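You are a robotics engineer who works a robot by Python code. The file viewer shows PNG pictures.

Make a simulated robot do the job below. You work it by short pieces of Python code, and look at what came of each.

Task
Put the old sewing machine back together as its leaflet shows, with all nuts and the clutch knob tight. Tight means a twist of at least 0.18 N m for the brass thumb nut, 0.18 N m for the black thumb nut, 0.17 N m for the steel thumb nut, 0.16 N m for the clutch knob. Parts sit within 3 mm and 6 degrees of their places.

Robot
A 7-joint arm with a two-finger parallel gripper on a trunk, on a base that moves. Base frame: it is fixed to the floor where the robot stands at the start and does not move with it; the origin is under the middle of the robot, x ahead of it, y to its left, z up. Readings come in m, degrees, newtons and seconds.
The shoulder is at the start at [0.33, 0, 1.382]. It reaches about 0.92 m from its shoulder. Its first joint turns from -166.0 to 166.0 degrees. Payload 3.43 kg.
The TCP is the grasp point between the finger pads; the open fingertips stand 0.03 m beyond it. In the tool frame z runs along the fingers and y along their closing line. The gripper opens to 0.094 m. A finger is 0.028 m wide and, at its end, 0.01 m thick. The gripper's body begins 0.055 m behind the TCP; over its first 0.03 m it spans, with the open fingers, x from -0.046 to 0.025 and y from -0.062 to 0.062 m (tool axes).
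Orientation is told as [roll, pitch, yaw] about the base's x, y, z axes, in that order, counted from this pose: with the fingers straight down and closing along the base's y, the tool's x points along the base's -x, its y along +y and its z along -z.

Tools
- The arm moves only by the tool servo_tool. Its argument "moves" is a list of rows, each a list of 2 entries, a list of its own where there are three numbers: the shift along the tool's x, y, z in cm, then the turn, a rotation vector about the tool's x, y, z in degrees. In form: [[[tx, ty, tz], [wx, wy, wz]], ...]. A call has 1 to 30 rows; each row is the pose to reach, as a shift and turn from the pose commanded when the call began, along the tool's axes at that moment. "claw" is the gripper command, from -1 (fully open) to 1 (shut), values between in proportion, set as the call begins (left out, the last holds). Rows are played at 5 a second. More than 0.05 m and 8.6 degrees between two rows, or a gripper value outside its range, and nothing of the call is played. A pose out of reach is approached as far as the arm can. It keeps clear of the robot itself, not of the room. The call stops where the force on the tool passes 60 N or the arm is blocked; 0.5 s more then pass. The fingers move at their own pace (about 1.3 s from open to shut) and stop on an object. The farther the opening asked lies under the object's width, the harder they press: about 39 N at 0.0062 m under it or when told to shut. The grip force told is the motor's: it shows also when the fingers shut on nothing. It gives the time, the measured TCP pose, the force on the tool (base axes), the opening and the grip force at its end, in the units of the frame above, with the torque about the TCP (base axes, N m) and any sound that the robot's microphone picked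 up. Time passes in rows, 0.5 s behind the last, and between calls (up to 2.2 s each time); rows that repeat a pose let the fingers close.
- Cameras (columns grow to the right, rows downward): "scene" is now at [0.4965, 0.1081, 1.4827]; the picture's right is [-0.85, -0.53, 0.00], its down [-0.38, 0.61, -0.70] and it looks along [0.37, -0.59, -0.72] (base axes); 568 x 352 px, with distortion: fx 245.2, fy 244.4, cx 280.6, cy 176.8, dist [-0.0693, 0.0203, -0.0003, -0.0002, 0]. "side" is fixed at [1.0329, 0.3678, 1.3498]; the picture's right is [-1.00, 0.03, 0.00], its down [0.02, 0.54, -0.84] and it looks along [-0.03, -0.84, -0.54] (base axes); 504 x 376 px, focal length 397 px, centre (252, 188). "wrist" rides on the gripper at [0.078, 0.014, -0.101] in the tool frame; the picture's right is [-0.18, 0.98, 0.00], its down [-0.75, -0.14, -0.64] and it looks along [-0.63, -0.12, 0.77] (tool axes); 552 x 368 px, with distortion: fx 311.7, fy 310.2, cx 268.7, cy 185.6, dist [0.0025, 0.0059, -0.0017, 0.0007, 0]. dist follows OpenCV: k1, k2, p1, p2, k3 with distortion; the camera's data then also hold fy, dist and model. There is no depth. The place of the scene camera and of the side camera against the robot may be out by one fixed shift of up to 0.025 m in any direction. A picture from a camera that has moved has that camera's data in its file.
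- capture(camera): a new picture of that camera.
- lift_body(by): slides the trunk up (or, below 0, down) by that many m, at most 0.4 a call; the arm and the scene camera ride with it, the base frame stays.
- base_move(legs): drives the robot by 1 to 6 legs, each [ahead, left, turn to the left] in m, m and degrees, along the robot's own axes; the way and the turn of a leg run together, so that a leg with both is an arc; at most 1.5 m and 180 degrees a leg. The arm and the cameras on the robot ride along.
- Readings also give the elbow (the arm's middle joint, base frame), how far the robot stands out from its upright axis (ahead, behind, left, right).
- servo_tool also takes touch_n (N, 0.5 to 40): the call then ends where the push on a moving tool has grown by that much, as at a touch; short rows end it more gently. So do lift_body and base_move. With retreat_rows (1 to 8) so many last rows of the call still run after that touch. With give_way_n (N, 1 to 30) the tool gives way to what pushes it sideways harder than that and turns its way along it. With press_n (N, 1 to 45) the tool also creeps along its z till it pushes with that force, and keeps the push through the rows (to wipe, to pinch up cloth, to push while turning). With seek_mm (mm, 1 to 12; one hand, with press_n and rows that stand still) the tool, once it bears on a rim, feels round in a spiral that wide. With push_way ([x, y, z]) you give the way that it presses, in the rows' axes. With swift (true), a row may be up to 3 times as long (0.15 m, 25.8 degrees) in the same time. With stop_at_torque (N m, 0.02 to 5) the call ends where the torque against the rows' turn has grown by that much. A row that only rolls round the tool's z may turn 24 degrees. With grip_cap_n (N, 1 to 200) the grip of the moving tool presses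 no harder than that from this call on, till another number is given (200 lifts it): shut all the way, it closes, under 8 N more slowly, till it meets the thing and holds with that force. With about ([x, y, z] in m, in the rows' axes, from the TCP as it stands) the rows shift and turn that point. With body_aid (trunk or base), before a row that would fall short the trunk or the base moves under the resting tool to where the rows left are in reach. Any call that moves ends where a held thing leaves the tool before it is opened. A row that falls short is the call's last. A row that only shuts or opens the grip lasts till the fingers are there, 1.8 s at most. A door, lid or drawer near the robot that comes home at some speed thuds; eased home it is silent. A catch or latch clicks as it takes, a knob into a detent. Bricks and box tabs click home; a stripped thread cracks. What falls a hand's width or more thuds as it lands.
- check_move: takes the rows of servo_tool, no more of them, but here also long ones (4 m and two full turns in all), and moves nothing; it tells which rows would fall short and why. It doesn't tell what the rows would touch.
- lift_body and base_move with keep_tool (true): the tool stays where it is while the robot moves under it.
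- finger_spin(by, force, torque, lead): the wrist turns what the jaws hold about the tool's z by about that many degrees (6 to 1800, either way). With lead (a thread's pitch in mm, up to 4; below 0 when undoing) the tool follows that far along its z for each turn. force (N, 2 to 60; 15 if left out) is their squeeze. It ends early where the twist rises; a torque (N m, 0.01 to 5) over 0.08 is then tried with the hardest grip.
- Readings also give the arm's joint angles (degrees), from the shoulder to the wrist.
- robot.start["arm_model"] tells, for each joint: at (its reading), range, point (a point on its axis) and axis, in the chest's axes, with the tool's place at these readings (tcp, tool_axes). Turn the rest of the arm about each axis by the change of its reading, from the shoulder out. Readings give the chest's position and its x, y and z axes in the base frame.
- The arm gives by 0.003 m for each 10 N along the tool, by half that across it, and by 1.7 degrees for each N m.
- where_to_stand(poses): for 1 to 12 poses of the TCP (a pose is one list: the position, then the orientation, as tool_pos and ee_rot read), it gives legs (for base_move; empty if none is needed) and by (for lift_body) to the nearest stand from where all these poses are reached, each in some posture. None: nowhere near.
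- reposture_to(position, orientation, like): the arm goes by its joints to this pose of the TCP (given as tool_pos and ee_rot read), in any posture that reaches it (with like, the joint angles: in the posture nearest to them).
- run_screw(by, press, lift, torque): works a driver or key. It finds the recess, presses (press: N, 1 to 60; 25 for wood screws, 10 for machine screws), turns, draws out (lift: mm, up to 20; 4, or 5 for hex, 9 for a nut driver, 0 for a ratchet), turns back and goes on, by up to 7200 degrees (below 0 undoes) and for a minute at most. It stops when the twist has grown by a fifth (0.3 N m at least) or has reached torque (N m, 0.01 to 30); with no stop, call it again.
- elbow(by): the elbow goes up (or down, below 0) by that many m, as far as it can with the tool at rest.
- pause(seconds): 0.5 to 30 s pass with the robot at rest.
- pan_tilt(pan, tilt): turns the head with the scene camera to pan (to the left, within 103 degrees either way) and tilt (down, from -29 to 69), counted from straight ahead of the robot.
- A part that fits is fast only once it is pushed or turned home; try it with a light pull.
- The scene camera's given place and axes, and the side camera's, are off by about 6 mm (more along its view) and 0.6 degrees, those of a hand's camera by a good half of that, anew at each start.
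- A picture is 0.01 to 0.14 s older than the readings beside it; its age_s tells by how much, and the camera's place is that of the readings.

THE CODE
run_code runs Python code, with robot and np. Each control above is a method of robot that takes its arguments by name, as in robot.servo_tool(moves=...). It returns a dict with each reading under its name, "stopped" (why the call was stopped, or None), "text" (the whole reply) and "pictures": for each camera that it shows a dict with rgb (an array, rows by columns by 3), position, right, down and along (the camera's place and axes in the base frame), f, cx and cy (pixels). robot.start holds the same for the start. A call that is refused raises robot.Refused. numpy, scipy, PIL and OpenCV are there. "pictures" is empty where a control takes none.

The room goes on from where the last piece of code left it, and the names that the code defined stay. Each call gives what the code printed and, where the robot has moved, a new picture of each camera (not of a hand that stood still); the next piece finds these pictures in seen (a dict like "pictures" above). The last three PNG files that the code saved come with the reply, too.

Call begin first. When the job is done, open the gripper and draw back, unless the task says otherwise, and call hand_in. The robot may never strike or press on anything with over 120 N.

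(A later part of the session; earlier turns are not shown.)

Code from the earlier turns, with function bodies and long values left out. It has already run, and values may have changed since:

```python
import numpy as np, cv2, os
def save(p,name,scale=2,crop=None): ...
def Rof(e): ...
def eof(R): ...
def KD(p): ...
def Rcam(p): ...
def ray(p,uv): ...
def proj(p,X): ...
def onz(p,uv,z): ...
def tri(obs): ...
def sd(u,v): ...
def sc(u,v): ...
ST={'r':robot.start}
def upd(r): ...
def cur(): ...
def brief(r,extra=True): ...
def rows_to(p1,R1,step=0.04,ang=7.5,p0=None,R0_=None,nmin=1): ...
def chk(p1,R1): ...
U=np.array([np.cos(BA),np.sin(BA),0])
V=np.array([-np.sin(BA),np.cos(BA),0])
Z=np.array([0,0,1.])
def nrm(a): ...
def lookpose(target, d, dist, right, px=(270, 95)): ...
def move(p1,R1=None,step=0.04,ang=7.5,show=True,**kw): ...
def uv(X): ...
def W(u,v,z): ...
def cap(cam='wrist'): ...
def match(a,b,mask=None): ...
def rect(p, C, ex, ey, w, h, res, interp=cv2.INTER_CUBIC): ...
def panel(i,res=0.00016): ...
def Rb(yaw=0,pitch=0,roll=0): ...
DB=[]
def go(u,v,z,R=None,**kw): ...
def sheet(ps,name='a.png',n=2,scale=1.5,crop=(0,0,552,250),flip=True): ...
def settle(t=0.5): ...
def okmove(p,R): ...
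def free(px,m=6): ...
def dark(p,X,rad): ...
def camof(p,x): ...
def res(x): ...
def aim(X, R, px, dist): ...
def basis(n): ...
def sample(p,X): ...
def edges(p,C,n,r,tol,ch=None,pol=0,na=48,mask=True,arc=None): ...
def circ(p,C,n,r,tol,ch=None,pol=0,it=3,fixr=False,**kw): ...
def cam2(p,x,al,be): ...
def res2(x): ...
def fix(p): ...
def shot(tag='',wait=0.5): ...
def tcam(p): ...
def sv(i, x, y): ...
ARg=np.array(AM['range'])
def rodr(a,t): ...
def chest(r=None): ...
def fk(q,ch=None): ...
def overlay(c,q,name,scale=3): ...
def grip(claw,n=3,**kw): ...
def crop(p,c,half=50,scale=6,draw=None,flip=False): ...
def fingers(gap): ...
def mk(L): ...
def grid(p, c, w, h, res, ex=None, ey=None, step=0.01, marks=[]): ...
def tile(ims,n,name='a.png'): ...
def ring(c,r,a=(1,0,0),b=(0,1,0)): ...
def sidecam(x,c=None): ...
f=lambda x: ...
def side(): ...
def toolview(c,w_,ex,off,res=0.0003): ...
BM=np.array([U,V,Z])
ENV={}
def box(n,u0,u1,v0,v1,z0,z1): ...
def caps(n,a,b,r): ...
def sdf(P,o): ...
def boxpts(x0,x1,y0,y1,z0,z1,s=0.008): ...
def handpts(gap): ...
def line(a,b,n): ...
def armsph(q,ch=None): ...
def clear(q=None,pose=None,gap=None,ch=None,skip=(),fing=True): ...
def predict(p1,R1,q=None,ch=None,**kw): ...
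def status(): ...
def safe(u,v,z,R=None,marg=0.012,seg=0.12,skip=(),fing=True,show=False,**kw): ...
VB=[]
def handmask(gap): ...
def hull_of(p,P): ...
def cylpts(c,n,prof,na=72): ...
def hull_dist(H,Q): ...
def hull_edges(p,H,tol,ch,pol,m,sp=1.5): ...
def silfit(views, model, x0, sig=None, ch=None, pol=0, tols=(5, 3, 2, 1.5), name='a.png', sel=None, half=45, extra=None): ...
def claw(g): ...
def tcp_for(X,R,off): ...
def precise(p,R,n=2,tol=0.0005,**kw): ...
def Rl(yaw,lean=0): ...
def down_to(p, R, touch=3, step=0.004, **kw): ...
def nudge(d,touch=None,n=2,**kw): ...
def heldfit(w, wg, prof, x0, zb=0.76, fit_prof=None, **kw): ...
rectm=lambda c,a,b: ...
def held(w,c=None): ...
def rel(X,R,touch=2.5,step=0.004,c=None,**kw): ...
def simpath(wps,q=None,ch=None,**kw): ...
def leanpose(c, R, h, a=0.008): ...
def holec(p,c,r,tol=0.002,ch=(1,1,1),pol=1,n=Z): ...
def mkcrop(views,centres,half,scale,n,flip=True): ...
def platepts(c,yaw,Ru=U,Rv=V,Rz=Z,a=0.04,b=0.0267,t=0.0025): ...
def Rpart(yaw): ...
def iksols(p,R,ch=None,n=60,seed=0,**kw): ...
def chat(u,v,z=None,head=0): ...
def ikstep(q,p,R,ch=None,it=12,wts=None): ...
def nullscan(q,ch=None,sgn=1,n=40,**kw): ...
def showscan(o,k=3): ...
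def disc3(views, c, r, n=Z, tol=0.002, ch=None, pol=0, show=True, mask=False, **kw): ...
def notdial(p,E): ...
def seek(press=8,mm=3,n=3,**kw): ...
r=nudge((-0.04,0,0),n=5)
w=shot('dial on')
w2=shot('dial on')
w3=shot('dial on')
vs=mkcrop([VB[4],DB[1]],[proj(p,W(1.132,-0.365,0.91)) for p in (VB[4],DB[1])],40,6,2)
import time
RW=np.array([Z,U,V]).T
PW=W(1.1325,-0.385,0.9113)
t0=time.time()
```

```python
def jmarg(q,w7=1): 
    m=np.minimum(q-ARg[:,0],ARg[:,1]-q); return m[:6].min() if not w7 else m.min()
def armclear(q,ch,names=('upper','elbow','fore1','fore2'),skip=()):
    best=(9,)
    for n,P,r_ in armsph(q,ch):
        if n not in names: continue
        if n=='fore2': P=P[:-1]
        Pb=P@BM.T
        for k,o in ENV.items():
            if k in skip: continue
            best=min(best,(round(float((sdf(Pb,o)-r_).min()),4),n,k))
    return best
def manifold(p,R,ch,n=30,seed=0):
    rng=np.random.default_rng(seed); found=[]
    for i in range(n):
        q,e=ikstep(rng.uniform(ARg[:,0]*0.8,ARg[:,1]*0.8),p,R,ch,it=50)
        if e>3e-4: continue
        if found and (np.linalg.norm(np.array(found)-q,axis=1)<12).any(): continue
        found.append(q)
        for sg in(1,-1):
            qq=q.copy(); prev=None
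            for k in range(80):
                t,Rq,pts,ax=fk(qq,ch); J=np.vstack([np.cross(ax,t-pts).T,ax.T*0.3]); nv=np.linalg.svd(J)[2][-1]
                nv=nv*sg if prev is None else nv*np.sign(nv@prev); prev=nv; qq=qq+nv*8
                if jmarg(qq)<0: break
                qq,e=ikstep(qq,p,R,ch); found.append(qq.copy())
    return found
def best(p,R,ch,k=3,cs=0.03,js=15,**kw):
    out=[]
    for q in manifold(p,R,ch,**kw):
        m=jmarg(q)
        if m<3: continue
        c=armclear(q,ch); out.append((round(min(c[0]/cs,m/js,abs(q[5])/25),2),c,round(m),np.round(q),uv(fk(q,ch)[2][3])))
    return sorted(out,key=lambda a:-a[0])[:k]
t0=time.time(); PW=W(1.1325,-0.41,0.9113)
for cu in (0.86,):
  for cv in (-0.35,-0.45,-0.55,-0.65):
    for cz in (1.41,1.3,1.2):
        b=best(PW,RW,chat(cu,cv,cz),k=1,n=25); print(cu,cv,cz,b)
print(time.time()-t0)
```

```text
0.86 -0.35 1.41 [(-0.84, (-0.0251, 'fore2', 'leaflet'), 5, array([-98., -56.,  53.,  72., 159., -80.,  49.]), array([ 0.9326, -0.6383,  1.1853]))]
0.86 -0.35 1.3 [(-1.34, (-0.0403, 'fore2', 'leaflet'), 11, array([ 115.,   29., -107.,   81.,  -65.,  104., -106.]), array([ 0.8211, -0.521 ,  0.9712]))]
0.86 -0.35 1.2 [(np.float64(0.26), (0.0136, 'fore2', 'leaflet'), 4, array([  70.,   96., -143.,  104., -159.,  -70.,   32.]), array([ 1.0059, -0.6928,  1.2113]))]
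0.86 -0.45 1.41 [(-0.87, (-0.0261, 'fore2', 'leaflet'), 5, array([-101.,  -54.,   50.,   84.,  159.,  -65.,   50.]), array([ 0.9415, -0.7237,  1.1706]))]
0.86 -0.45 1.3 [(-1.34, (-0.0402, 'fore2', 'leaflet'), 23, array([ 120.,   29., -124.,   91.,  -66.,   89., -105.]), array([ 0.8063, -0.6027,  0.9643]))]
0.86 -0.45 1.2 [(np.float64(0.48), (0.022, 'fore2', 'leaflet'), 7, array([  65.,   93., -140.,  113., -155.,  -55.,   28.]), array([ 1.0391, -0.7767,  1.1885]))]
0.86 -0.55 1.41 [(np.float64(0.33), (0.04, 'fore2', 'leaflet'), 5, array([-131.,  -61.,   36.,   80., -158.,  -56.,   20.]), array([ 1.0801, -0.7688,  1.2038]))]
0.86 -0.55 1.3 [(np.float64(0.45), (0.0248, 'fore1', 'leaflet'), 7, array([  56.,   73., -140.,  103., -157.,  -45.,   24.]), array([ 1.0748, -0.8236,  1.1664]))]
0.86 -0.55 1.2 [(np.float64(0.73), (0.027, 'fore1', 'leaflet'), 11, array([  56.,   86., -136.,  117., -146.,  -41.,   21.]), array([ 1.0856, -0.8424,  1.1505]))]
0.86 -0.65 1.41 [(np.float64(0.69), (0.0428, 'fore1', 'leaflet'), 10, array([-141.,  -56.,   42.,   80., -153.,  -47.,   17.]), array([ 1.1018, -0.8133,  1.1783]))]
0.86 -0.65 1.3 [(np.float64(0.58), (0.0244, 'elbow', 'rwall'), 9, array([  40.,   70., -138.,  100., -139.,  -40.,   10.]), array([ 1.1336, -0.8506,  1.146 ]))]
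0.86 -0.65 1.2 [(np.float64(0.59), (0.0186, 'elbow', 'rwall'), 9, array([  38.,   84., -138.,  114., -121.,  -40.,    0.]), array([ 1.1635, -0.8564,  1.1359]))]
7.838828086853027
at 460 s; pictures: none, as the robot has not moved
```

```python
safe(0.95,-0.30,1.11,Rl(0,0))
r=upd(robot.base_move(legs=[[0.31,0,0]])); print(r['stopped'],r['robot x, y, heading'],uv(np.array(r['chest position']))); status()
VC=[]
safe(1.27,-0.36,1.0,Rl(0,15),show=True,claw=claw(0.052)); VC.append(shot('knob'))
safe(1.32,-0.39,0.90,Rl(20,15),show=True); VC.append(shot('knob'))
safe(1.335,-0.345,0.86,Rl(0,20),show=True); VC.append(shot('knob'))
sheet(VC)
```

```text
None [0.4639, -0.4191, -10.9] [ 0.8604 -0.3186  1.3808]
uv [ 1.261  -0.2973  1.1098] rot [ 0.2 -0.1  0.1] q [-59.6, 78.7, 91.5, 111.3, -78.7, -92.7, -51.5] elb [ 1.0767 -0.0255  1.308 ] gap 0.0941 F [-0.5, 0.4, 0.7] clr [(0.0606, 'fore2', 'wall'), (0.0606, 'wrist', 'wall'), (0.1101, 'body', 'wall')]
uv [ 1.27   -0.3603  0.9993] rot [ -0.1 -14.6  -0. ] q [-55.2, 68.1, 101.9, 113.9, -52.5, -81.5, -62.0] elb [ 1.0849 -0.0592  1.2371] gap 0.0518 F [-0.8, -0.3, -0.4] clr [(0.0538, 'cam', 'postR'), (0.0977, 'fore2', 'wall'), (0.0977, 'wrist', 'wall')]
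uv [ 1.3225 -0.3895  0.8995] rot [ -0.  -15.2  20.1] q [-44.3, 57.3, 100.6, 93.4, -41.6, -79.0, -76.4] elb [ 1.1064 -0.1313  1.1721] gap 0.0518 F [0.5, 0.1, 0.3] clr [(0.0477, 'fore2', 'wall'), (0.0477, 'wrist', 'wall'), (0.0618, 'body', 'wall')]
uv [ 1.334  -0.3447  0.8615] rot [  0.1 -20.3  -0. ] q [-51.4, 59.3, 108.7, 90.5, -40.6, -61.8, -55.2] elb [ 1.0824 -0.0948  1.1811] gap 0.0518 F [-0.6, 0.0, -0.5] clr [(0.0305, 'cam', 'arm'), (0.0569, 'fore2', 'wall'), (0.0569, 'wrist', 'wall')]
at 473 s; pictures: scene, wrist, side, a.png
```

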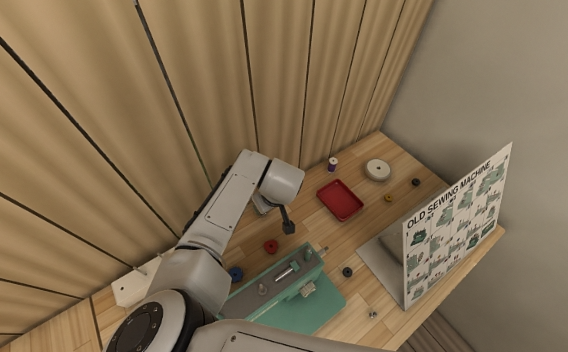

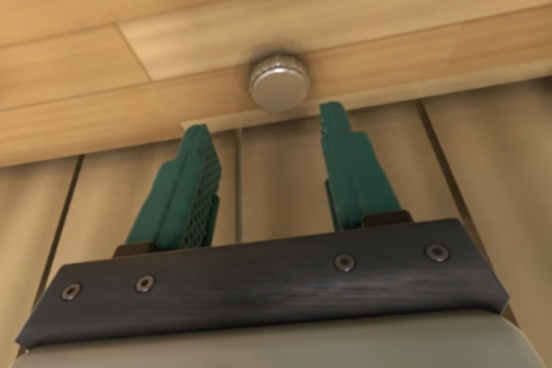

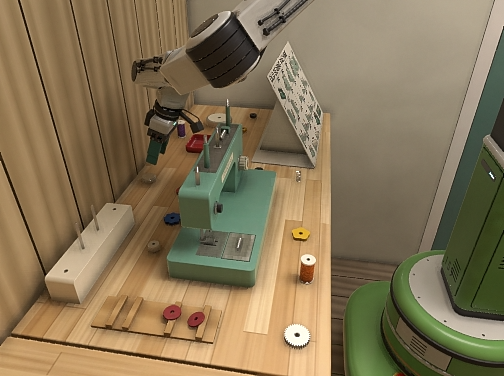

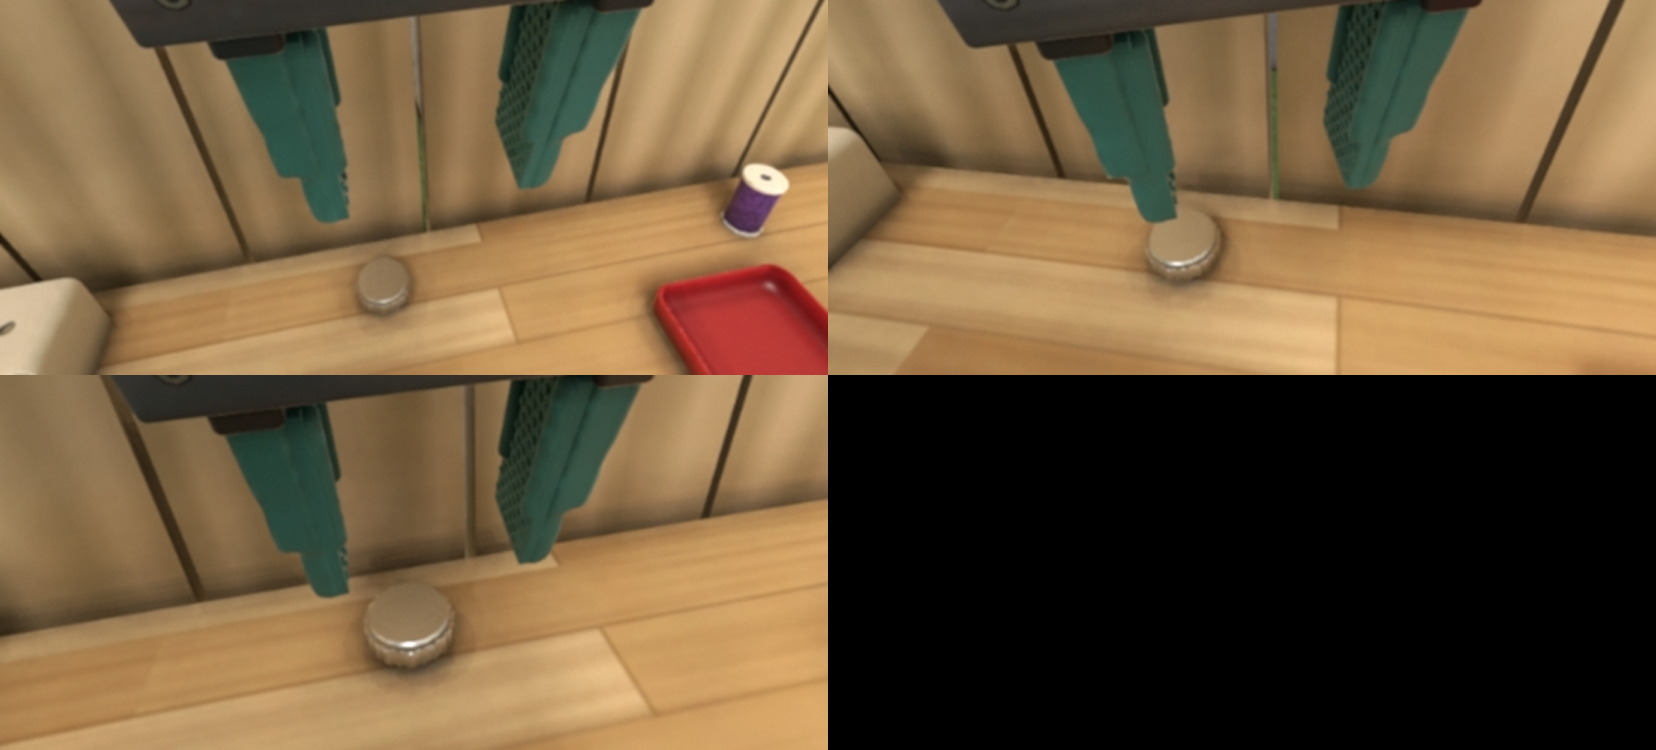

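```python
vc=mk(VC)
def vline(obs):
    A=[];b=[]
    for p,px in obs:
        o,d=ray(p,px); o=uv(o)[:2]; d=nrm(uv(d)[:2]); n=np.array([-d[1],d[0]]); A.append(n); b.append(n@o)
    x=np.linalg.lstsq(np.array(A),np.array(b),rcond=None)[0]; return x,(np.array(A)@x-b)*1000
print(vline([vc(0,249,260),vc(0,162,55),vc(1,1061,175),vc(1,1017,52),vc(2,199,598),vc(2,140,450)]))
print(vline([vc(0,589,200),vc(0,620,70),vc(1,1522,220),vc(1,1615,10),vc(2,707,516),vc(2,748,380)]))
print('bench edge',[uv(onz(*vc(*a),0.76)) for a in [(0,428,232),(1,1275,202),(2,469,560),(2,199,601),(2,707,518)]])
tile([grid(p,(1.369,-0.337,0.772),0.06,0.06,0.00012,marks=[ring((1.369,-0.337,0.772),0.018)]) for p in VC],3)
```

```text
(array([ 1.4272, -0.2314]), array([-0.3196, -0.087 , -0.8036,  0.7647, -0.2578,  0.7006]))
(array([ 1.421 , -0.5247]), array([ 0.9827, -0.0437, -0.1728, -0.3853, -0.0476, -0.3411]))
bench edge [array([ 1.4137, -0.3794,  0.76  ]), array([ 1.4133, -0.3819,  0.76  ]), array([ 1.4119, -0.3764,  0.76  ]), array([ 1.4145, -0.2367,  0.76  ]), array([ 1.4147, -0.5188,  0.76  ])]
at 473 s; pictures: a.png
```

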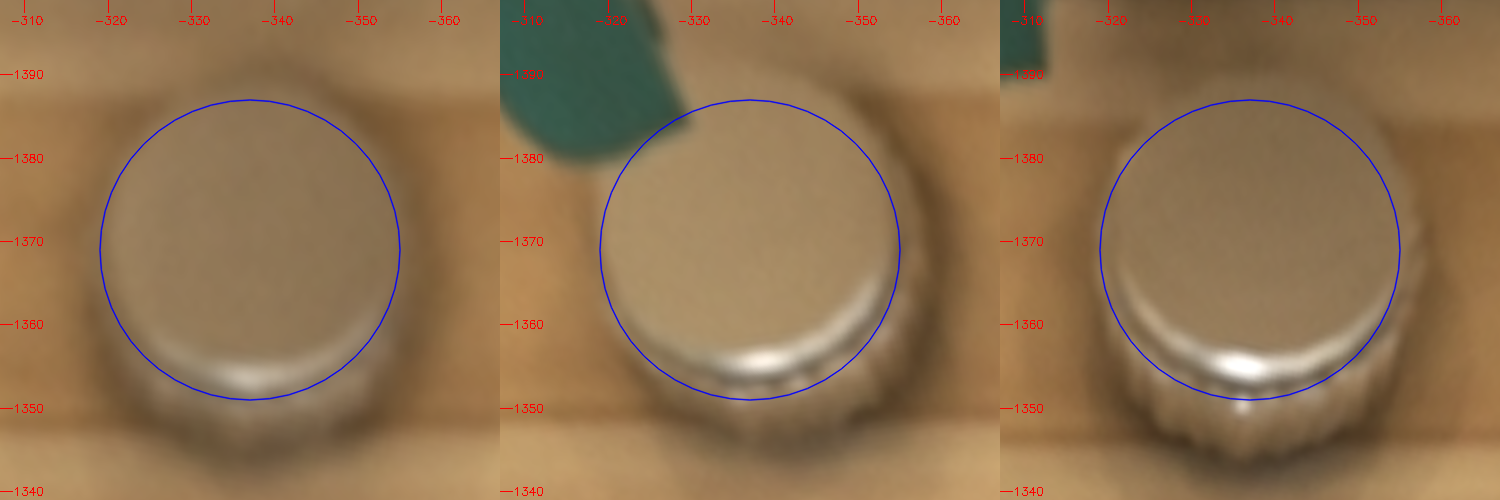

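```python
box('wall',1.42,1.6,-1.2,1,0,2.5)
R=Rl(0,20); ck=np.array([1.370,-0.338]); PG=leanpose(ck,R,0.0015,a=0.009)
safe(*uv(PG+Z*0.03),R,show=True); w=shot('p')
r=down_to(PG+Z*0.012,R,step=0.006); w=shot('p'); status()
tile([grid(w,(1.37,-0.338,0.774),0.06,0.06,0.00012,marks=[ring((1.37,-0.338,0.774),0.017)]),grid(w,(1.37,-0.338,0.76),0.06,0.06,0.00012,marks=[ring((1.37,-0.338,0.76),0.0195)])],2)
```

```text
uv [ 1.3628 -0.3378  0.8242] rot [ -0.  -19.8  -0.2] q [-47.1, 57.3, 107.5, 78.3, -43.1, -55.0, -49.4] elb [ 1.0954 -0.1165  1.1705] gap 0.0518 F [-0.2, -0.3, -0.3] clr [(0.0312, 'fing', 'bench'), (0.0341, 'fore2', 'wall'), (0.0341, 'wrist', 'wall')]
uv [ 1.3638 -0.3371  0.8043] rot [  0.1 -19.8  -0. ] q [-46.0, 55.4, 107.3, 74.8, -42.4, -53.0, -48.4] elb [ 1.0946 -0.1294  1.1609] gap 0.0518 F [-0.8, 0.3, -0.1] clr [(0.0113, 'fing', 'bench'), (0.0332, 'body', 'wall'), (0.0341, 'fore2', 'wall')]
at 476 s; pictures: scene, wrist, side, a.png
```

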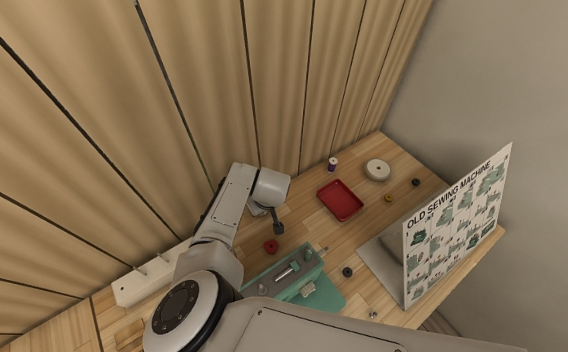

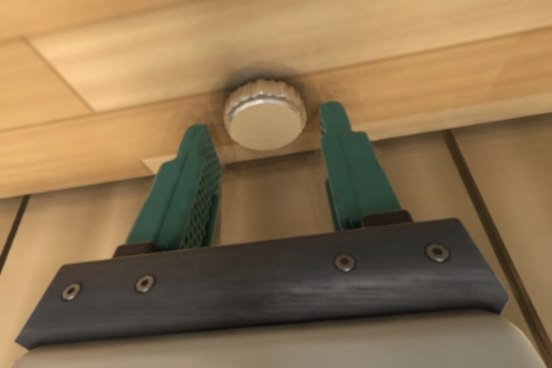

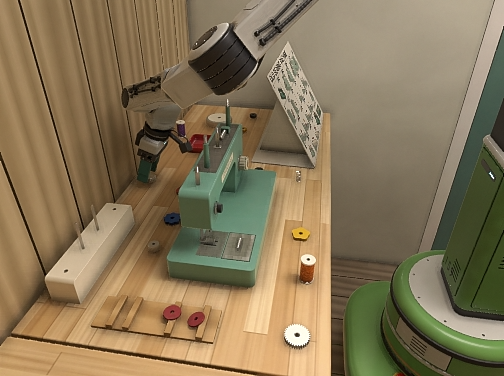

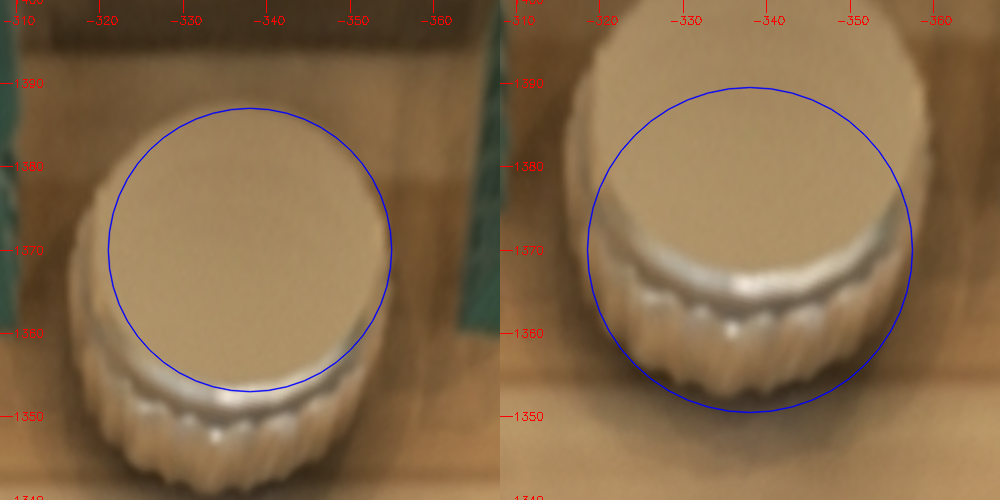

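```python
ck=np.array([1.3705,-0.3362]); PG=leanpose(ck,R,0.0018,a=0.009)
r=down_to(PG,R); brief(r,0); r=grip(1,n=6,grip_cap_n=20); brief(r,0); wg=shot('grip'); print('corner',uv(wg['T']+wg['R']@[0.014,0,0.03]))
r=nudge((-0.005,0,0.02),n=5); wh=shot('held')
HC=wg['R'].T@(W(ck[0],ck[1],0.76)-wg['T'])
safe(1.33,-0.40,0.83,R)
R2=Rl(-45,20); safe(*uv(tcp_for(W(1.27,-0.43,0.785),R2,HC)),R2,show=True); w=shot('p')
r=rel(W(1.27,-0.43,0.756),R2,touch=2.5,step=0.002); brief(r,0); w2=shot('p'); print(held(w2))
tile([crop(p,(262,135),55,5,flip=True) for p in (wg,wh,w2)],3)
```

```text
t 476.9 pos [1.2747, -0.5923, 0.7958] rot [0.1, -19.8, -11.1] F [-0.7, 0.1, 0.1] M [0.01, -0.03, -0.02] gap 0.0518 grip 0.0 stop None
t 479.5 pos [1.2754, -0.5926, 0.7962] rot [0.0, -19.9, -10.9] F [-0.3, 0.3, 0.9] M [-0.02, 0.01, -0.01] gap 0.0367 grip 20.0 stop None
corner [ 1.3627 -0.3372  0.7633]
uv [ 1.3305 -0.4012  0.831 ] rot [ -0.2 -20.4   0.3] q [-43.7, 54.6, 107.0, 85.8, -36.1, -62.1, -59.7] elb [ 1.1006 -0.1403  1.1565] gap 0.0367 F [-0.2, 0.0, -2.0] clr [(0.0379, 'fing', 'bench'), (0.0437, 'cam', 'arm'), (0.0608, 'fore1', 'postC')]
Traceback (most recent call last):
  File "code85", line 7, in <module>
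    R2=Rl(-45,20); safe(*uv(tcp_for(W(1.27,-0.43,0.785),R2,HC)),R2,show=True); w=shot('p')
                   ~~~~^^^^^^^^^^^^^^^^^^^^^^^^^^^^^^^^^^^^^^^^^^^^^^^^^^^^^^
  File "code30", line 63, in safe
    if w[0]<marg: status(); raise RuntimeError('clearance %s on the way to %s'%(w,uv(pp)))
                            ^^^^^^^^^^^^^^^^^^^^^^^^^^^^^^^^^^^^^^^^^^^^^^^^^^^^^^^^^^^^^^
RuntimeError: clearance (0.0083, 'cam', 'arm') on the way to [ 1.2658 -0.4272  0.8212]
at 483 s; pictures: scene, wrist, side
```

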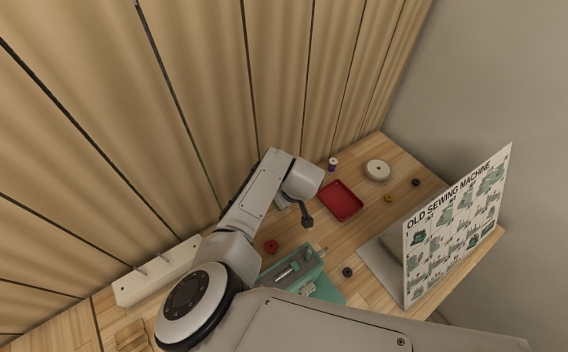

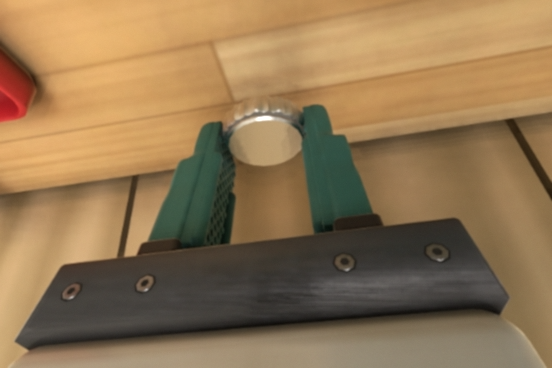

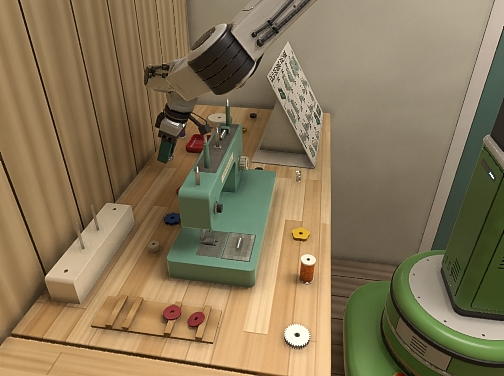

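```python
R2=Rl(-90,20); safe(1.30,-0.44,0.85,R2); safe(*uv(tcp_for(W(1.265,-0.445,0.785),R2,HC)),R2,show=True); w=shot('p')
r=rel(W(1.265,-0.445,0.756),R2,touch=2.5,step=0.002); brief(r,0); w2=shot('p'); print(held(w2))
tile([crop(p,(262,135),55,5,flip=True) for p in (wg,wh,w2)],3)
if r['stopped']:
    grip(claw(0.052),n=5); nudge((0,0.005,0.04),n=5); wk=shot('knob')
```

```text
uv [ 1.2651 -0.4396  0.8208] rot [  0.1 -20.1 -89.9] q [-39.8, 64.5, 124.4, 79.1, -84.5, -39.1, 47.8] elb [ 1.1289 -0.1358  1.2033] gap 0.0367 F [0.2, -0.5, -0.9] clr [(0.0278, 'fing', 'bench'), (0.0641, 'body', 'arm'), (0.0656, 'fore2', 'wall')]
t 490.8 pos [1.1551, -0.6737, 0.7965] rot [0.0, -20.0, -101.0] F [-0.5, 0.1, -1.3] M [-0.01, -0.02, -0.01] gap 0.0367 grip 19.9 stop stopped in row 15: the force on the tool changed by as much as was asked; the commanded pose now lies on the row's line, as far along as the tool got
[ 1.2641 -0.4441  0.7606]
at 495 s; pictures: scene, wrist, side, a.png
```

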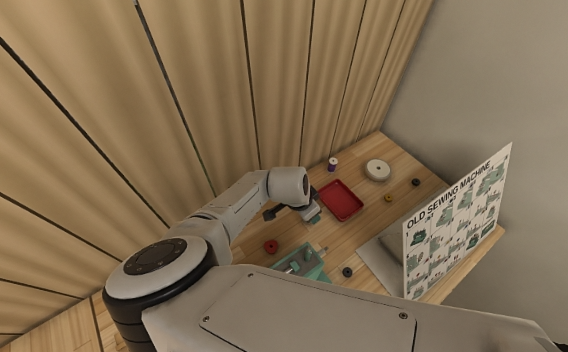

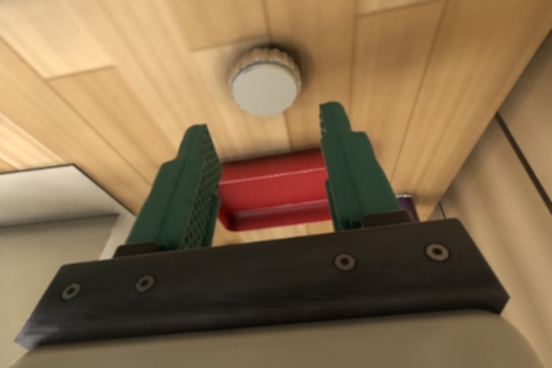

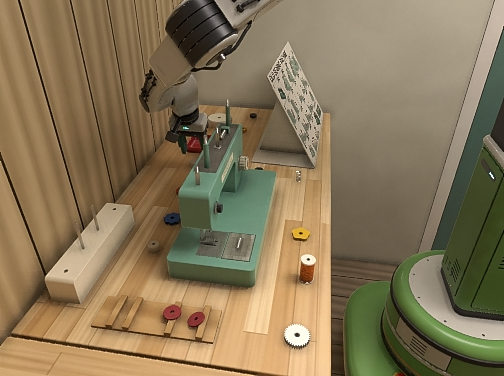

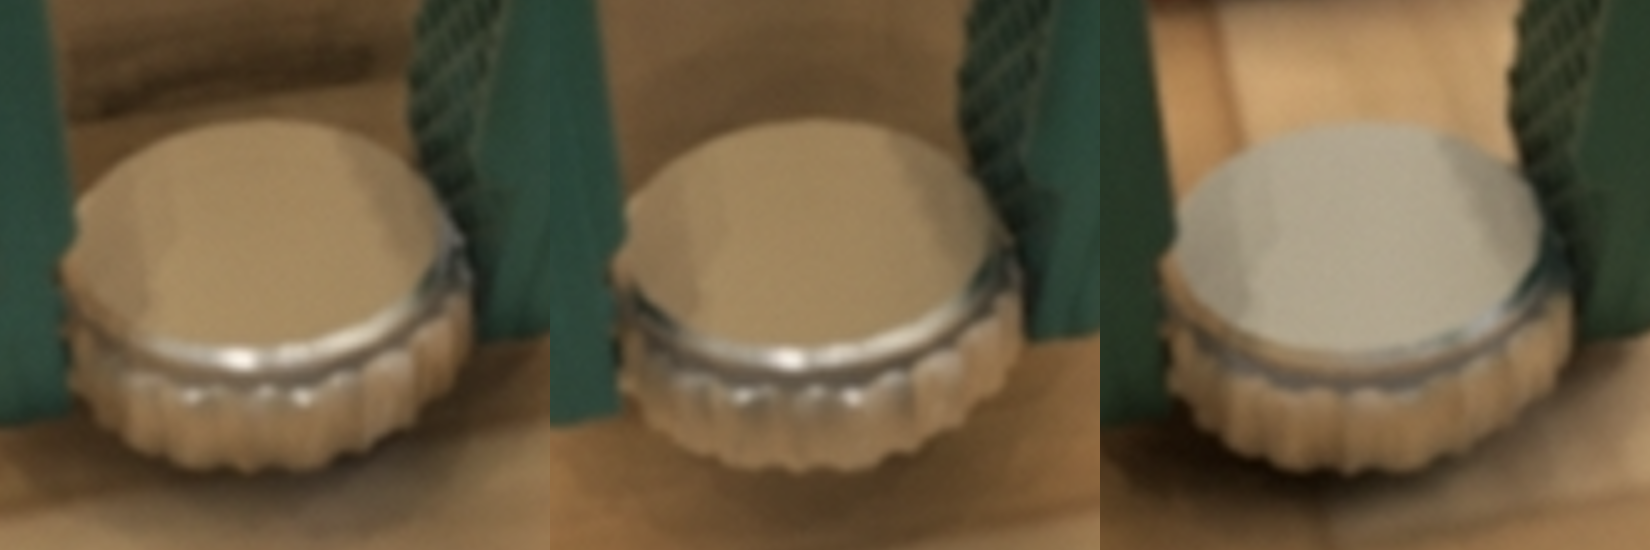

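```python
safe(1.25,-0.44,0.95,R2); safe(1.22,-0.40,1.10,Rl(-45,0),claw=-1); safe(1.2,-0.35,1.12,Rl(0,0),show=True)
def family(p,R,ch,qs):
    q,e=ikstep(np.array(qs,float),p,R,ch,it=80)
    if e>1e-3: print('   none',e); return
    o=nullscan(q,ch,-1,n=14,fing=False,skip=('shaftW',))[::-1]+nullscan(q,ch,1,n=14,fing=False,skip=('shaftW',))
    for q,el,c in o:
        a=armclear(q,ch)
        if a[0]>0.005: print('   ',np.round(q),el,a,'margin',round(jmarg(q)))
for name,c_,qs in [('L',(0.87,-0.65,1.41),[-25,60,140,70,-90,-105,0]),('L',(0.87,-0.65,1.3),[-25,70,140,90,-90,-105,0]),('R',(0.86,-0.55,1.2),[56,86,-136,117,-146,-41,21]),('R',(0.87,-0.58,1.25),[56,86,-136,117,-146,-41,21]),('N',(0.86,-0.65,1.41),[-141,-56,42,80,-153,-47,17])]:
    print(name,c_); family(PW,RW,chat(*c_),qs)
```

```text
NO [ 1.2  -0.35  1.12] would fall short: row 2, 3 (row 2: the arm would meet the robot's body; short by 0.018 m and 15.0 degrees; another posture of the arm reaches the last pose; with body_aid the robot looks for a place from which the rows are in reach)
Traceback (most recent call last):
  File "code87", line 2, in <module>
    safe(1.25,-0.44,0.95,R2); safe(1.22,-0.40,1.10,Rl(-45,0),claw=-1); safe(1.2,-0.35,1.12,Rl(0,0),show=True)
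                                                                       ~~~~^^^^^^^^^^^^^^^^^^^^^^^^^^^^^^^^^^
  File "code30", line 58, in safe
    if not okmove(p1,R1): raise RuntimeError('reach')
                          ^^^^^^^^^^^^^^^^^^^^^^^^^^^
RuntimeError: reach
at 499 s; pictures: scene, wrist, side
```

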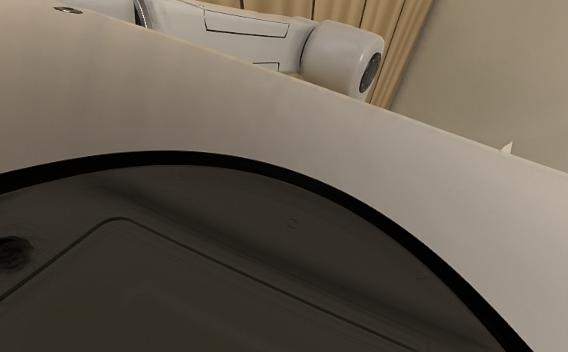

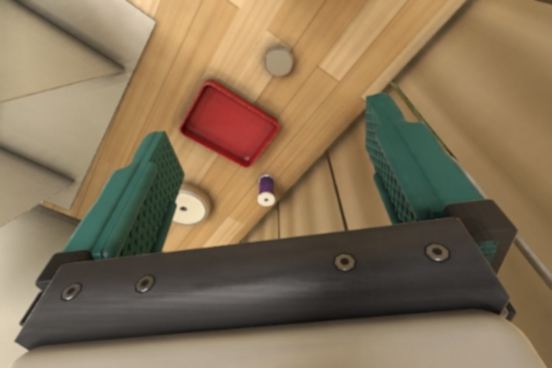

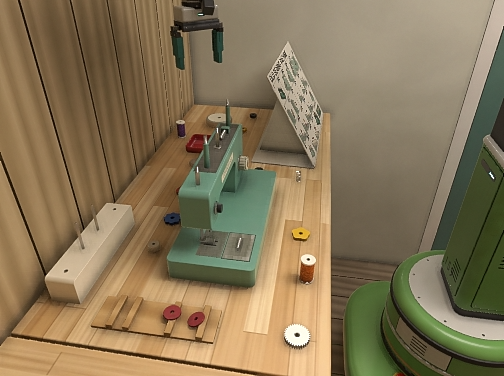

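```python
status(); r=upd(robot.elbow(by=-0.09)); status()
def family(p,R,ch,qs):
    q,e=ikstep(np.array(qs,float),p,R,ch,it=80)
    if e>1e-3: print('   none',e); return
    o=nullscan(q,ch,-1,n=14,fing=False,skip=('shaftW',))[::-1]+nullscan(q,ch,1,n=14,fing=False,skip=('shaftW',))
    for q,el,c in o:
        a=armclear(q,ch)
        if a[0]>0.005: print('   ',np.round(q),el,a,'margin',round(jmarg(q)))
for name,c_,qs in [('L',(0.87,-0.65,1.41),[-25,60,140,70,-90,-105,0]),('L',(0.87,-0.65,1.3),[-25,70,140,90,-90,-105,0]),('R',(0.86,-0.55,1.2),[56,86,-136,117,-146,-41,21]),('R',(0.87,-0.58,1.25),[56,86,-136,117,-146,-41,21]),('N',(0.86,-0.65,1.41),[-141,-56,42,80,-153,-47,17])]:
    print(name,c_); family(PW,RW,chat(*c_),qs)
```

```text
uv [ 1.2196 -0.4021  1.1017] rot [  0.    0.2 -45.2] q [-41.0, 100.2, 110.2, 116.8, -90.4, -67.6, -28.4] elb [ 1.1607 -0.105   1.4337] gap 0.0935 F [-0.4, 0.1, -1.2] clr [(0.0902, 'fore2', 'wall'), (0.0902, 'wrist', 'wall'), (0.121, 'fing', 'leaflet')]
uv [ 1.2197 -0.4021  1.1012] rot [ -0.1   0.3 -45.2] q [-41.0, 100.1, 110.3, 116.7, -90.4, -67.6, -28.2] elb [ 1.1613 -0.104   1.431 ] gap 0.0935 F [0.0, -0.6, 0.3] clr [(0.0899, 'fore2', 'wall'), (0.0899, 'wrist', 'wall'), (0.1208, 'fing', 'leaflet')]
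L (0.87, -0.65, 1.41)
   none 0.042406079677880584
L (0.87, -0.65, 1.3)
   none 0.06829761998255796
R (0.86, -0.55, 1.2)
    [  60.   84. -133.  118. -154.  -38.   28.] [ 1.0672 -0.8531  1.1364] (0.0108, 'fore1', 'leaflet') margin 10
    [  58.   85. -134.  118. -150.  -40.   25.] [ 1.0767 -0.8479  1.1437] (0.0192, 'fore1', 'leaflet') margin 13
    [  54.   88. -138.  116. -143.  -43.   18.] [ 1.0963 -0.8352  1.1584] (0.0362, 'fore1', 'leaflet') margin 9
    [  52.   89. -140.  116. -139.  -45.   15.] [ 1.1063 -0.8276  1.1658] (0.0447, 'fore1', 'leaflet') margin 7
    [  50.   90. -142.  115. -136.  -47.   12.] [ 1.1164 -0.8191  1.1731] (0.0533, 'fore1', 'leaflet') margin 5
    [  48.   92. -144.  115. -132.  -49.    9.] [ 1.1266 -0.8097  1.1802] (0.0618, 'fore1', 'leaflet') margin 3
    [  45.   93. -147.  114. -129.  -52.    7.] [ 1.1367 -0.7993  1.1871] (0.0687, 'fore2', 'leaflet') margin 0
R (0.87, -0.58, 1.25)
    [  59.   75. -134.  114. -160.  -35.   28.] [ 1.0752 -0.8654  1.1262] (0.0095, 'fore1', 'leaflet') margin 4
    [  57.   76. -135.  113. -156.  -36.   25.] [ 1.0843 -0.8612  1.1324] (0.0138, 'elbow', 'rwall') margin 8
    [  55.   77. -136.  112. -152.  -37.   21.] [ 1.0937 -0.8565  1.1387] (0.0185, 'elbow', 'rwall') margin 11
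    [  51.   79. -140.  111. -144.  -41.   15.] [ 1.1129 -0.8449  1.1516] (0.0301, 'elbow', 'rwall') margin 7
    [  49.   80. -141.  110. -141.  -43.   12.] [ 1.1227 -0.838   1.1582] (0.037, 'elbow', 'rwall') margin 6
    [  47.   81. -143.  110. -137.  -45.    9.] [ 1.1326 -0.8302  1.1647] (0.0448, 'elbow', 'rwall') margin 4
    [  45.   82. -145.  109. -133.  -47.    6.] [ 1.1427 -0.8215  1.1713] (0.0535, 'elbow', 'rwall') margin 2
N (0.86, -0.65, 1.41)
    [-137.  -53.   45.   81. -161.  -45.   22.] [ 1.0836 -0.8244  1.1683] (0.0275, 'fore1', 'leaflet') margin 3
    [-139.  -55.   44.   80. -157.  -46.   20.] [ 1.0923 -0.8194  1.1731] (0.0348, 'fore1', 'leaflet') margin 7
    [-143.  -57.   41.   79. -149.  -49.   14.] [ 1.1095 -0.8077  1.1827] (0.0494, 'fore1', 'leaflet') margin 9
    [-145.  -58.   39.   78. -144.  -50.   12.] [ 1.1179 -0.8009  1.1874] (0.0566, 'fore1', 'leaflet') margin 8
    [-147.  -59.   37.   77. -140.  -52.   10.] [ 1.126  -0.7934  1.1921] (0.0622, 'fore2', 'leaflet') margin 7
    [-150.  -60.   35.   77. -136.  -54.    8.] [ 1.1339 -0.7853  1.1967] (0.0666, 'fore2', 'leaflet') margin 6
    [-152.  -61.   33.   76. -132.  -56.    6.] [ 1.1415 -0.7765  1.2012] (0.0709, 'fore2', 'leaflet') margin 5
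    [-154.  -62.   31.   76. -128.  -59.    4.] [ 1.1487 -0.767   1.2056] (0.0742, 'fore2', 'leaflet') margin 4
    [-157.  -63.   28.   75. -124.  -61.    2.] [ 1.1555 -0.7568  1.2099] (0.0772, 'fore2', 'leaflet') margin 3
    [-159.  -63.   26.   75. -120.  -63.    1.] [ 1.1619 -0.7461  1.2139] (0.0799, 'fore2', 'leaflet') margin 3
    [-162.  -64.   24.   74. -116.  -66.   -1.] [ 1.1677 -0.7347  1.2177] (0.0824, 'fore2', 'leaflet') margin 2
at 499 s; pictures: scene, wrist, side
```

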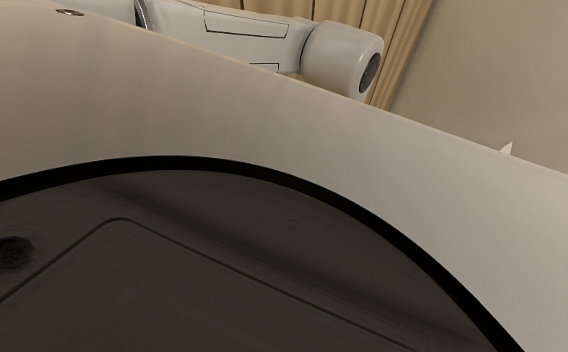

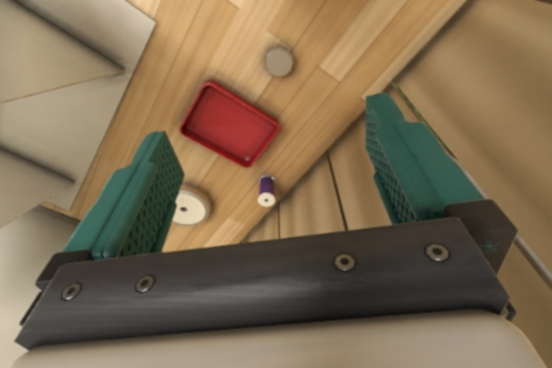

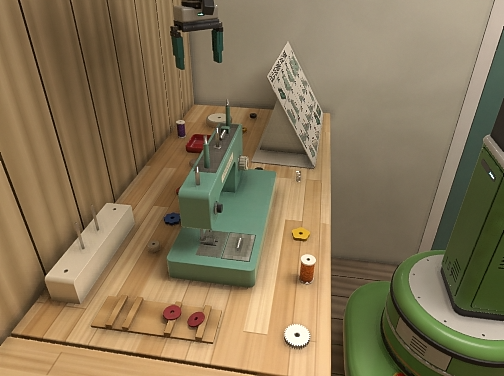

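```python
safe(1.22,-0.47,1.04,Rl(-45,0),show=True); r=upd(robot.elbow(by=-0.10)); status()
def window(p,R,ch,qs,cm=0.02):
    q,e=ikstep(np.array(qs,float),p,R,ch,it=80)
    if e>1e-3: return 0,None
    o=[a[0] for a in nullscan(q,ch,-1,n=14,fing=False)[::-1]]+[q]+[a[0] for a in nullscan(q,ch,1,n=14,fing=False)]
    g=[k for k in o if armclear(k,ch)[0]>cm]
    return len(g),(np.round(g[len(g)//2]) if g else None)
for cu in (0.86,0.89):
  for cv in (-0.48,-0.53,-0.58):
    for cz in (1.12,1.18,1.24):
        ch=chat(cu,cv,cz); print(cu,cv,cz,[window(W(1.1325,v_,0.9113),RW,ch,[54,88,-138,116,-143,-43,18]) for v_ in(-0.38,-0.44)])
```

```text
uv [ 1.2186 -0.4678  1.0395] rot [  0.1  -0.1 -44.7] q [-28.9, 91.1, 114.8, 109.4, -82.3, -66.2, -36.8] elb [ 1.2003 -0.1667  1.3811] gap 0.0935 F [-0.4, 0.3, 0.0] clr [(0.091, 'fore2', 'wall'), (0.091, 'wrist', 'wall'), (0.0946, 'fing', 'leaflet')]
uv [ 1.221  -0.4679  1.0397] rot [ -0.3  -0.3 -44.6] q [-35.1, 75.1, 101.4, 109.8, -72.1, -84.4, -32.0] elb [ 1.1729 -0.1421  1.288 ] gap 0.0935 F [0.7, -0.2, 0.0] clr [(0.0907, 'fore2', 'wall'), (0.0907, 'wrist', 'wall'), (0.0972, 'fing', 'leaflet')]
0.86 -0.48 1.12 [(6, array([  55.,  105., -140.,  124., -134.,  -52.,   17.])), (4, array([  61.,  107., -141.,  120., -141.,  -59.,   23.]))]
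0.86 -0.48 1.18 [(5, array([  55.,   95., -142.,  117., -141.,  -50.,   17.])), (3, array([  62.,   97., -143.,  114., -148.,  -57.,   23.]))]
0.86 -0.48 1.24 [(4, array([  56.,   86., -143.,  110., -148.,  -50.,   19.])), (3, array([  62.,   88., -144.,  107., -155.,  -57.,   25.]))]
0.86 -0.53 1.12 [(8, array([  50.,  102., -138.,  125., -127.,  -46.,   11.])), (6, array([  56.,  105., -141.,  123., -135.,  -54.,   17.]))]
0.86 -0.53 1.18 [(6, array([  50.,   92., -140.,  118., -134.,  -45.,   12.])), (4, array([  56.,   96., -142.,  117., -141.,  -52.,   18.]))]
0.86 -0.53 1.24 [(6, array([  50.,   83., -142.,  110., -141.,  -45.,   14.])), (4, array([  57.,   86., -143.,  109., -148.,  -51.,   20.]))]
0.86 -0.58 1.12 [(8, array([  42.,   99., -138.,  124., -117.,  -44.,    3.])), (3, array([  48.,  104., -141.,  124., -125.,  -51.,    9.]))]
0.86 -0.58 1.18 [(7, array([  44.,   89., -138.,  118., -127.,  -40.,    6.])), (3, array([  48.,   94., -143.,  117., -131.,  -49.,   10.]))]
0.86 -0.58 1.24 [(8, array([  45.,   80., -140.,  110., -135.,  -41.,    9.])), (3, array([  49.,   85., -144.,  110., -138.,  -49.,   11.]))]
0.89 -0.48 1.12 [(6, array([  57.,  104., -141.,  128., -134.,  -50.,   13.])), (5, array([  66.,  106., -140.,  125., -145.,  -56.,   23.]))]
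0.89 -0.48 1.18 [(5, array([  60.,   93., -141.,  122., -145.,  -46.,   17.])), (3, array([  66.,   96., -142.,  119., -152.,  -54.,   24.]))]
0.89 -0.48 1.24 [(4, array([  58.,   85., -145.,  113., -148.,  -48.,   16.])), (3, array([  65.,   88., -145.,  111., -157.,  -55.,   24.]))]
0.89 -0.53 1.12 [(8, array([  52.,  100., -139.,  129., -127.,  -44.,    7.])), (5, array([  60.,  104., -140.,  128., -138.,  -50.,   17.]))]
0.89 -0.53 1.18 [(7, array([  54.,   90., -140.,  123., -137.,  -40.,   11.])), (4, array([  58.,   95., -144.,  121., -142.,  -50.,   15.]))]
0.89 -0.53 1.24 [(5, array([  55.,   81., -142.,  115., -145.,  -41.,   14.])), (3, array([  61.,   85., -144.,  114., -152.,  -48.,   20.]))]
0.89 -0.58 1.12 [(6, array([  42.,   99., -140.,  128., -114.,  -44.,   -4.])), (2, array([  48.,  104., -145.,  128., -122.,  -51.,    3.]))]
0.89 -0.58 1.18 [(7, array([  47.,   87., -139.,  122., -127.,  -37.,    2.])), (2, array([  48.,   94., -147.,  121., -129.,  -49.,    3.]))]
0.89 -0.58 1.24 [(8, array([  47.,   79., -141.,  114., -135.,  -38.,    5.])), (1, array([  51.,   84., -146.,  113., -139.,  -46.,    8.]))]
at 501 s; pictures: scene, wrist, side
```

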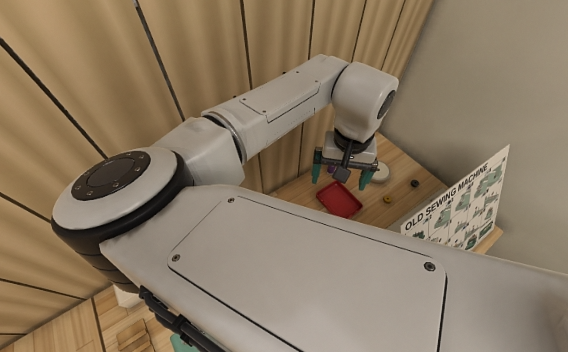

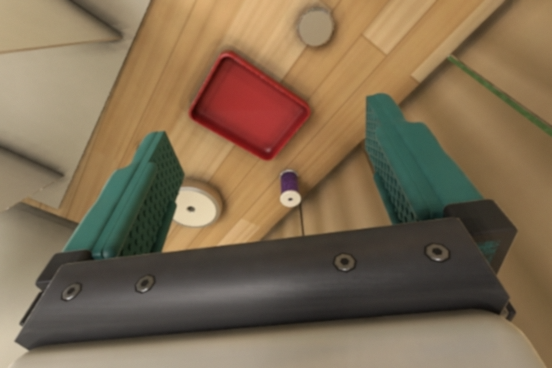

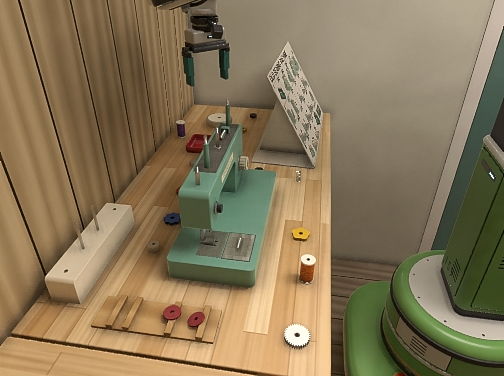

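```python
CH=chat(0.87,-0.52,1.14)
def fam(p,R,ch,n=40,**kw):
    out=[]
    for q in manifold(p,R,ch,n=n):
        if jmarg(q)<2 or q[1]<0 or q[2]>0: continue
        c=clear(q,ch=ch,fing=False,**kw)[0]
        if c[0]>0.02: out.append((q,c))
    return out
for nm,p in [('wheel',W(1.269,-0.761,0.793)),('knob',W(1.264,-0.444,0.793)),('brass',W(1.17,-0.707,0.792)),('black2',W(1.16,-0.84,0.792))]:
    for y in (-90,90,180):
        o=fam(p,Rl(y),CH,n=25); o.sort(key=lambda a:(np.sign(a[0][5]),a[0][2])); print(nm,y,len(o))
        for q,c in o[::4]: print('    ',np.round(q),c,uv(fk(q,CH)[2][3]))
```

```text
wheel -90 7
     [  60.  115. -143.  117.   95.  -33.  132.] (0.065, 'elbow', 'rwall') [ 1.0644 -0.81    1.2707]
     [  63.  110. -141.   95.  -65.   41.  -80.] (0.0443, 'elbow', 'rwall') [ 1.0516 -0.8307  1.2373]
wheel 90 4
     [  62.  111. -143.   95.  -63.   39.   99.] (0.048, 'fore1', 'rwall') [ 1.0558 -0.8265  1.2424]
wheel 180 8
     [  60.  115. -143.  117.   95.  -33. -138.] (0.042, 'cam', 'wall') [ 1.0657 -0.8086  1.272 ]
     [  62.  111. -143.   95.  -63.   39.    9.] (0.042, 'cam', 'wall') [ 1.0562 -0.8262  1.2429]
knob -90 10
     [  22.  117. -144.  130.   77.  -33. -169.] (0.0691, 'body', 'bed') [ 1.1975 -0.6303  1.2798]
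     [  31.  106. -130.  107.  -84.   48.  -22.] (0.0492, 'fore2', 'wall') [ 1.1968 -0.6818  1.2169]
     [  40.   92. -114.  107.  -96.   66.  -22.] (0.0466, 'upper', 'leaflet') [ 1.1767 -0.7316  1.1346]
knob 90 17
     [  23.  116. -143.  130.   77.  -34.   11.] (0.0691, 'body', 'bed') [ 1.1971 -0.6372  1.275 ]
     [  36.  103. -127.  130.   75.  -54.    5.] (0.0691, 'body', 'bed') [ 1.1841 -0.7117  1.1991]
     [  23.  113. -143.  107.  -74.   36.  154.] (0.0508, 'fore2', 'wall') [ 1.2033 -0.6363  1.2597]
     [  34.  102. -126.  107.  -87.   53.  158.] (0.049, 'fore2', 'wall') [ 1.1926 -0.6979  1.1965]
     [  42.   87. -110.  107.  -99.   71.  157.] (0.0285, 'upper', 'leaflet') [ 1.1689 -0.7403  1.1085]
knob 180 9
     [  21.  114. -145.  107.  -72.   34.   63.] (0.047, 'cam', 'wall') [ 1.2039 -0.6281  1.2658]
     [  32.  104. -128.  107.  -86.   50.   68.] (0.047, 'cam', 'wall') [ 1.1947 -0.6904  1.2064]
     [  41.   89. -112.  107.  -98.   69.   68.] (0.0378, 'upper', 'leaflet') [ 1.1727 -0.7365  1.121 ]
brass -90 3
     [  65.  116. -144.  116.  -82.   32.  -57.] (0.0481, 'elbow', 'rwall') [ 1.0346 -0.8269  1.2732]
brass 90 2
     [  68.  114. -141.  116.  -85.   36.  124.] (0.0375, 'elbow', 'rwall') [ 1.0227 -0.8375  1.2621]
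brass 180 3
     [  65.  116. -145.  116.  -82.   32.   33.] (0.0495, 'elbow', 'rwall') [ 1.0361 -0.8255  1.2746]
black2 -90 0
black2 90 0
black2 180 0
at 501 s; pictures: none, as the robot has not moved
```

```python
safe(1.22,-0.42,1.10,Rl(-10,0),show=True)
r=upd(robot.base_move(legs=[[-0.40,-0.08,0]])); print(r['stopped'],r['robot x, y, heading'],uv(np.array(r['chest position']))); status()
def jpath(qs,ch=None,extra=None,n=None,**kw):
    worst=(9,)
    for a,b in zip(qs[:-1],qs[1:]):
        a,b=np.array(a,float),np.array(b,float); m=n or int(abs(b-a).max()/4)+2
        for t in np.linspace(0,1,m):
            q=a+(b-a)*t; c=clear(q,ch=ch,**kw)[0]; worst=min(worst,c+(np.round(q).tolist(),))
            if extra is not None:
                T,R=fk(q,ch)[:2]; Pb=(T+extra@R.T)@BM.T; c=min((round(float(sdf(Pb,o).min()),4),'held',k) for k,o in ENV.items() if k not in kw.get('skip',())); worst=min(worst,c+(np.round(q).tolist(),))
    return worst
q0=np.array(ST['r']['joint angles'])
VIA=[q0,[-48,52,72,112,-62,-95,-30],[-30,28,40,112,-55,-75,-10],[-10,15,12,110,-60,-40,0],[10,15,-12,110,-75,10,0],[30,28,-40,112,-100,60,0],[48,52,-72,112,-112,88,0],[55,80,-98,110,-100,85,0]]
for q in VIA:
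    t,R,pts,ax=fk(np.array(q,float)); print(np.round(q),uv(t),uv(R[:,2]),uv(pts[3]))
print(jpath(VIA))
```

```text
uv [ 1.2192 -0.4217  1.0983] rot [ 0.5 -0.1 -9.9] q [-42.8, 76.4, 93.9, 116.1, -75.8, -92.9, -63.1] elb [ 1.1501 -0.1045  1.2999] gap 0.0935 F [-1.1, 0.1, 0.0] clr [(0.0937, 'fore2', 'wall'), (0.0937, 'wrist', 'wall'), (0.1049, 'fing', 'postR')]
None [0.0592, -0.4245, -10.3] [ 0.4698 -0.4013  1.389 ]
uv [ 0.8279 -0.5017  1.0993] rot [ 0.5 -0.1 -9.8] q [-42.9, 76.4, 93.9, 116.1, -75.7, -93.0, -63.0] elb [ 0.7573 -0.1817  1.2972] gap 0.0935 F [0.2, 0.8, -0.2] clr [(0.2095, 'fing', 'leaflet'), (0.2314, 'body', 'leaflet'), (0.2715, 'neck', 'leaflet')]
[-43.  76.  94. 116. -76. -93. -63.] [ 0.8278 -0.5015  1.0996] [ 0.0039  0.0098 -0.9999] [ 0.7566 -0.1808  1.2995]
[-48  52  72 112 -62 -95 -30] [ 0.9038 -0.5173  1.1175] [ 0.1852 -0.3366 -0.9232] [ 0.6945 -0.2003  1.1699]
[-30  28  40 112 -55 -75 -10] [ 0.9683 -0.6039  1.2016] [ 0.4969 -0.7446 -0.4457] [ 0.6536 -0.3206  1.0751]
[-10  15  12 110 -60 -40   0] [ 1.0239 -0.5515  1.2697] [ 0.8024 -0.5798  0.1415] [ 0.6002 -0.3848  1.0404]
[ 10  15 -12 110 -75  10   0] [ 1.0159 -0.364   1.3691] [0.7762 0.2291 0.5875] [ 0.6005 -0.4151  1.0404]
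[  30   28  -40  112 -100   60    0] [ 0.9326 -0.1746  1.3024] [ 0.3505  0.9362 -0.0282] [ 0.6552 -0.4783  1.0751]
[  48   52  -72  112 -112   88    0] [ 0.8974 -0.2496  1.1368] [ 0.1651  0.4863 -0.8581] [ 0.6984 -0.5977  1.1699]
[  55   80  -98  110 -100   85    0] [ 0.8641 -0.3796  1.0865] [-0.0215  0.0354 -0.9991] [ 0.7118 -0.6761  1.3197]
(0.1258, 'fing', 'leaflet', [-44.0, 47.0, 65.0, 112.0, -60.0, -91.0, -26.0])
at 505 s; pictures: scene, wrist, side
```

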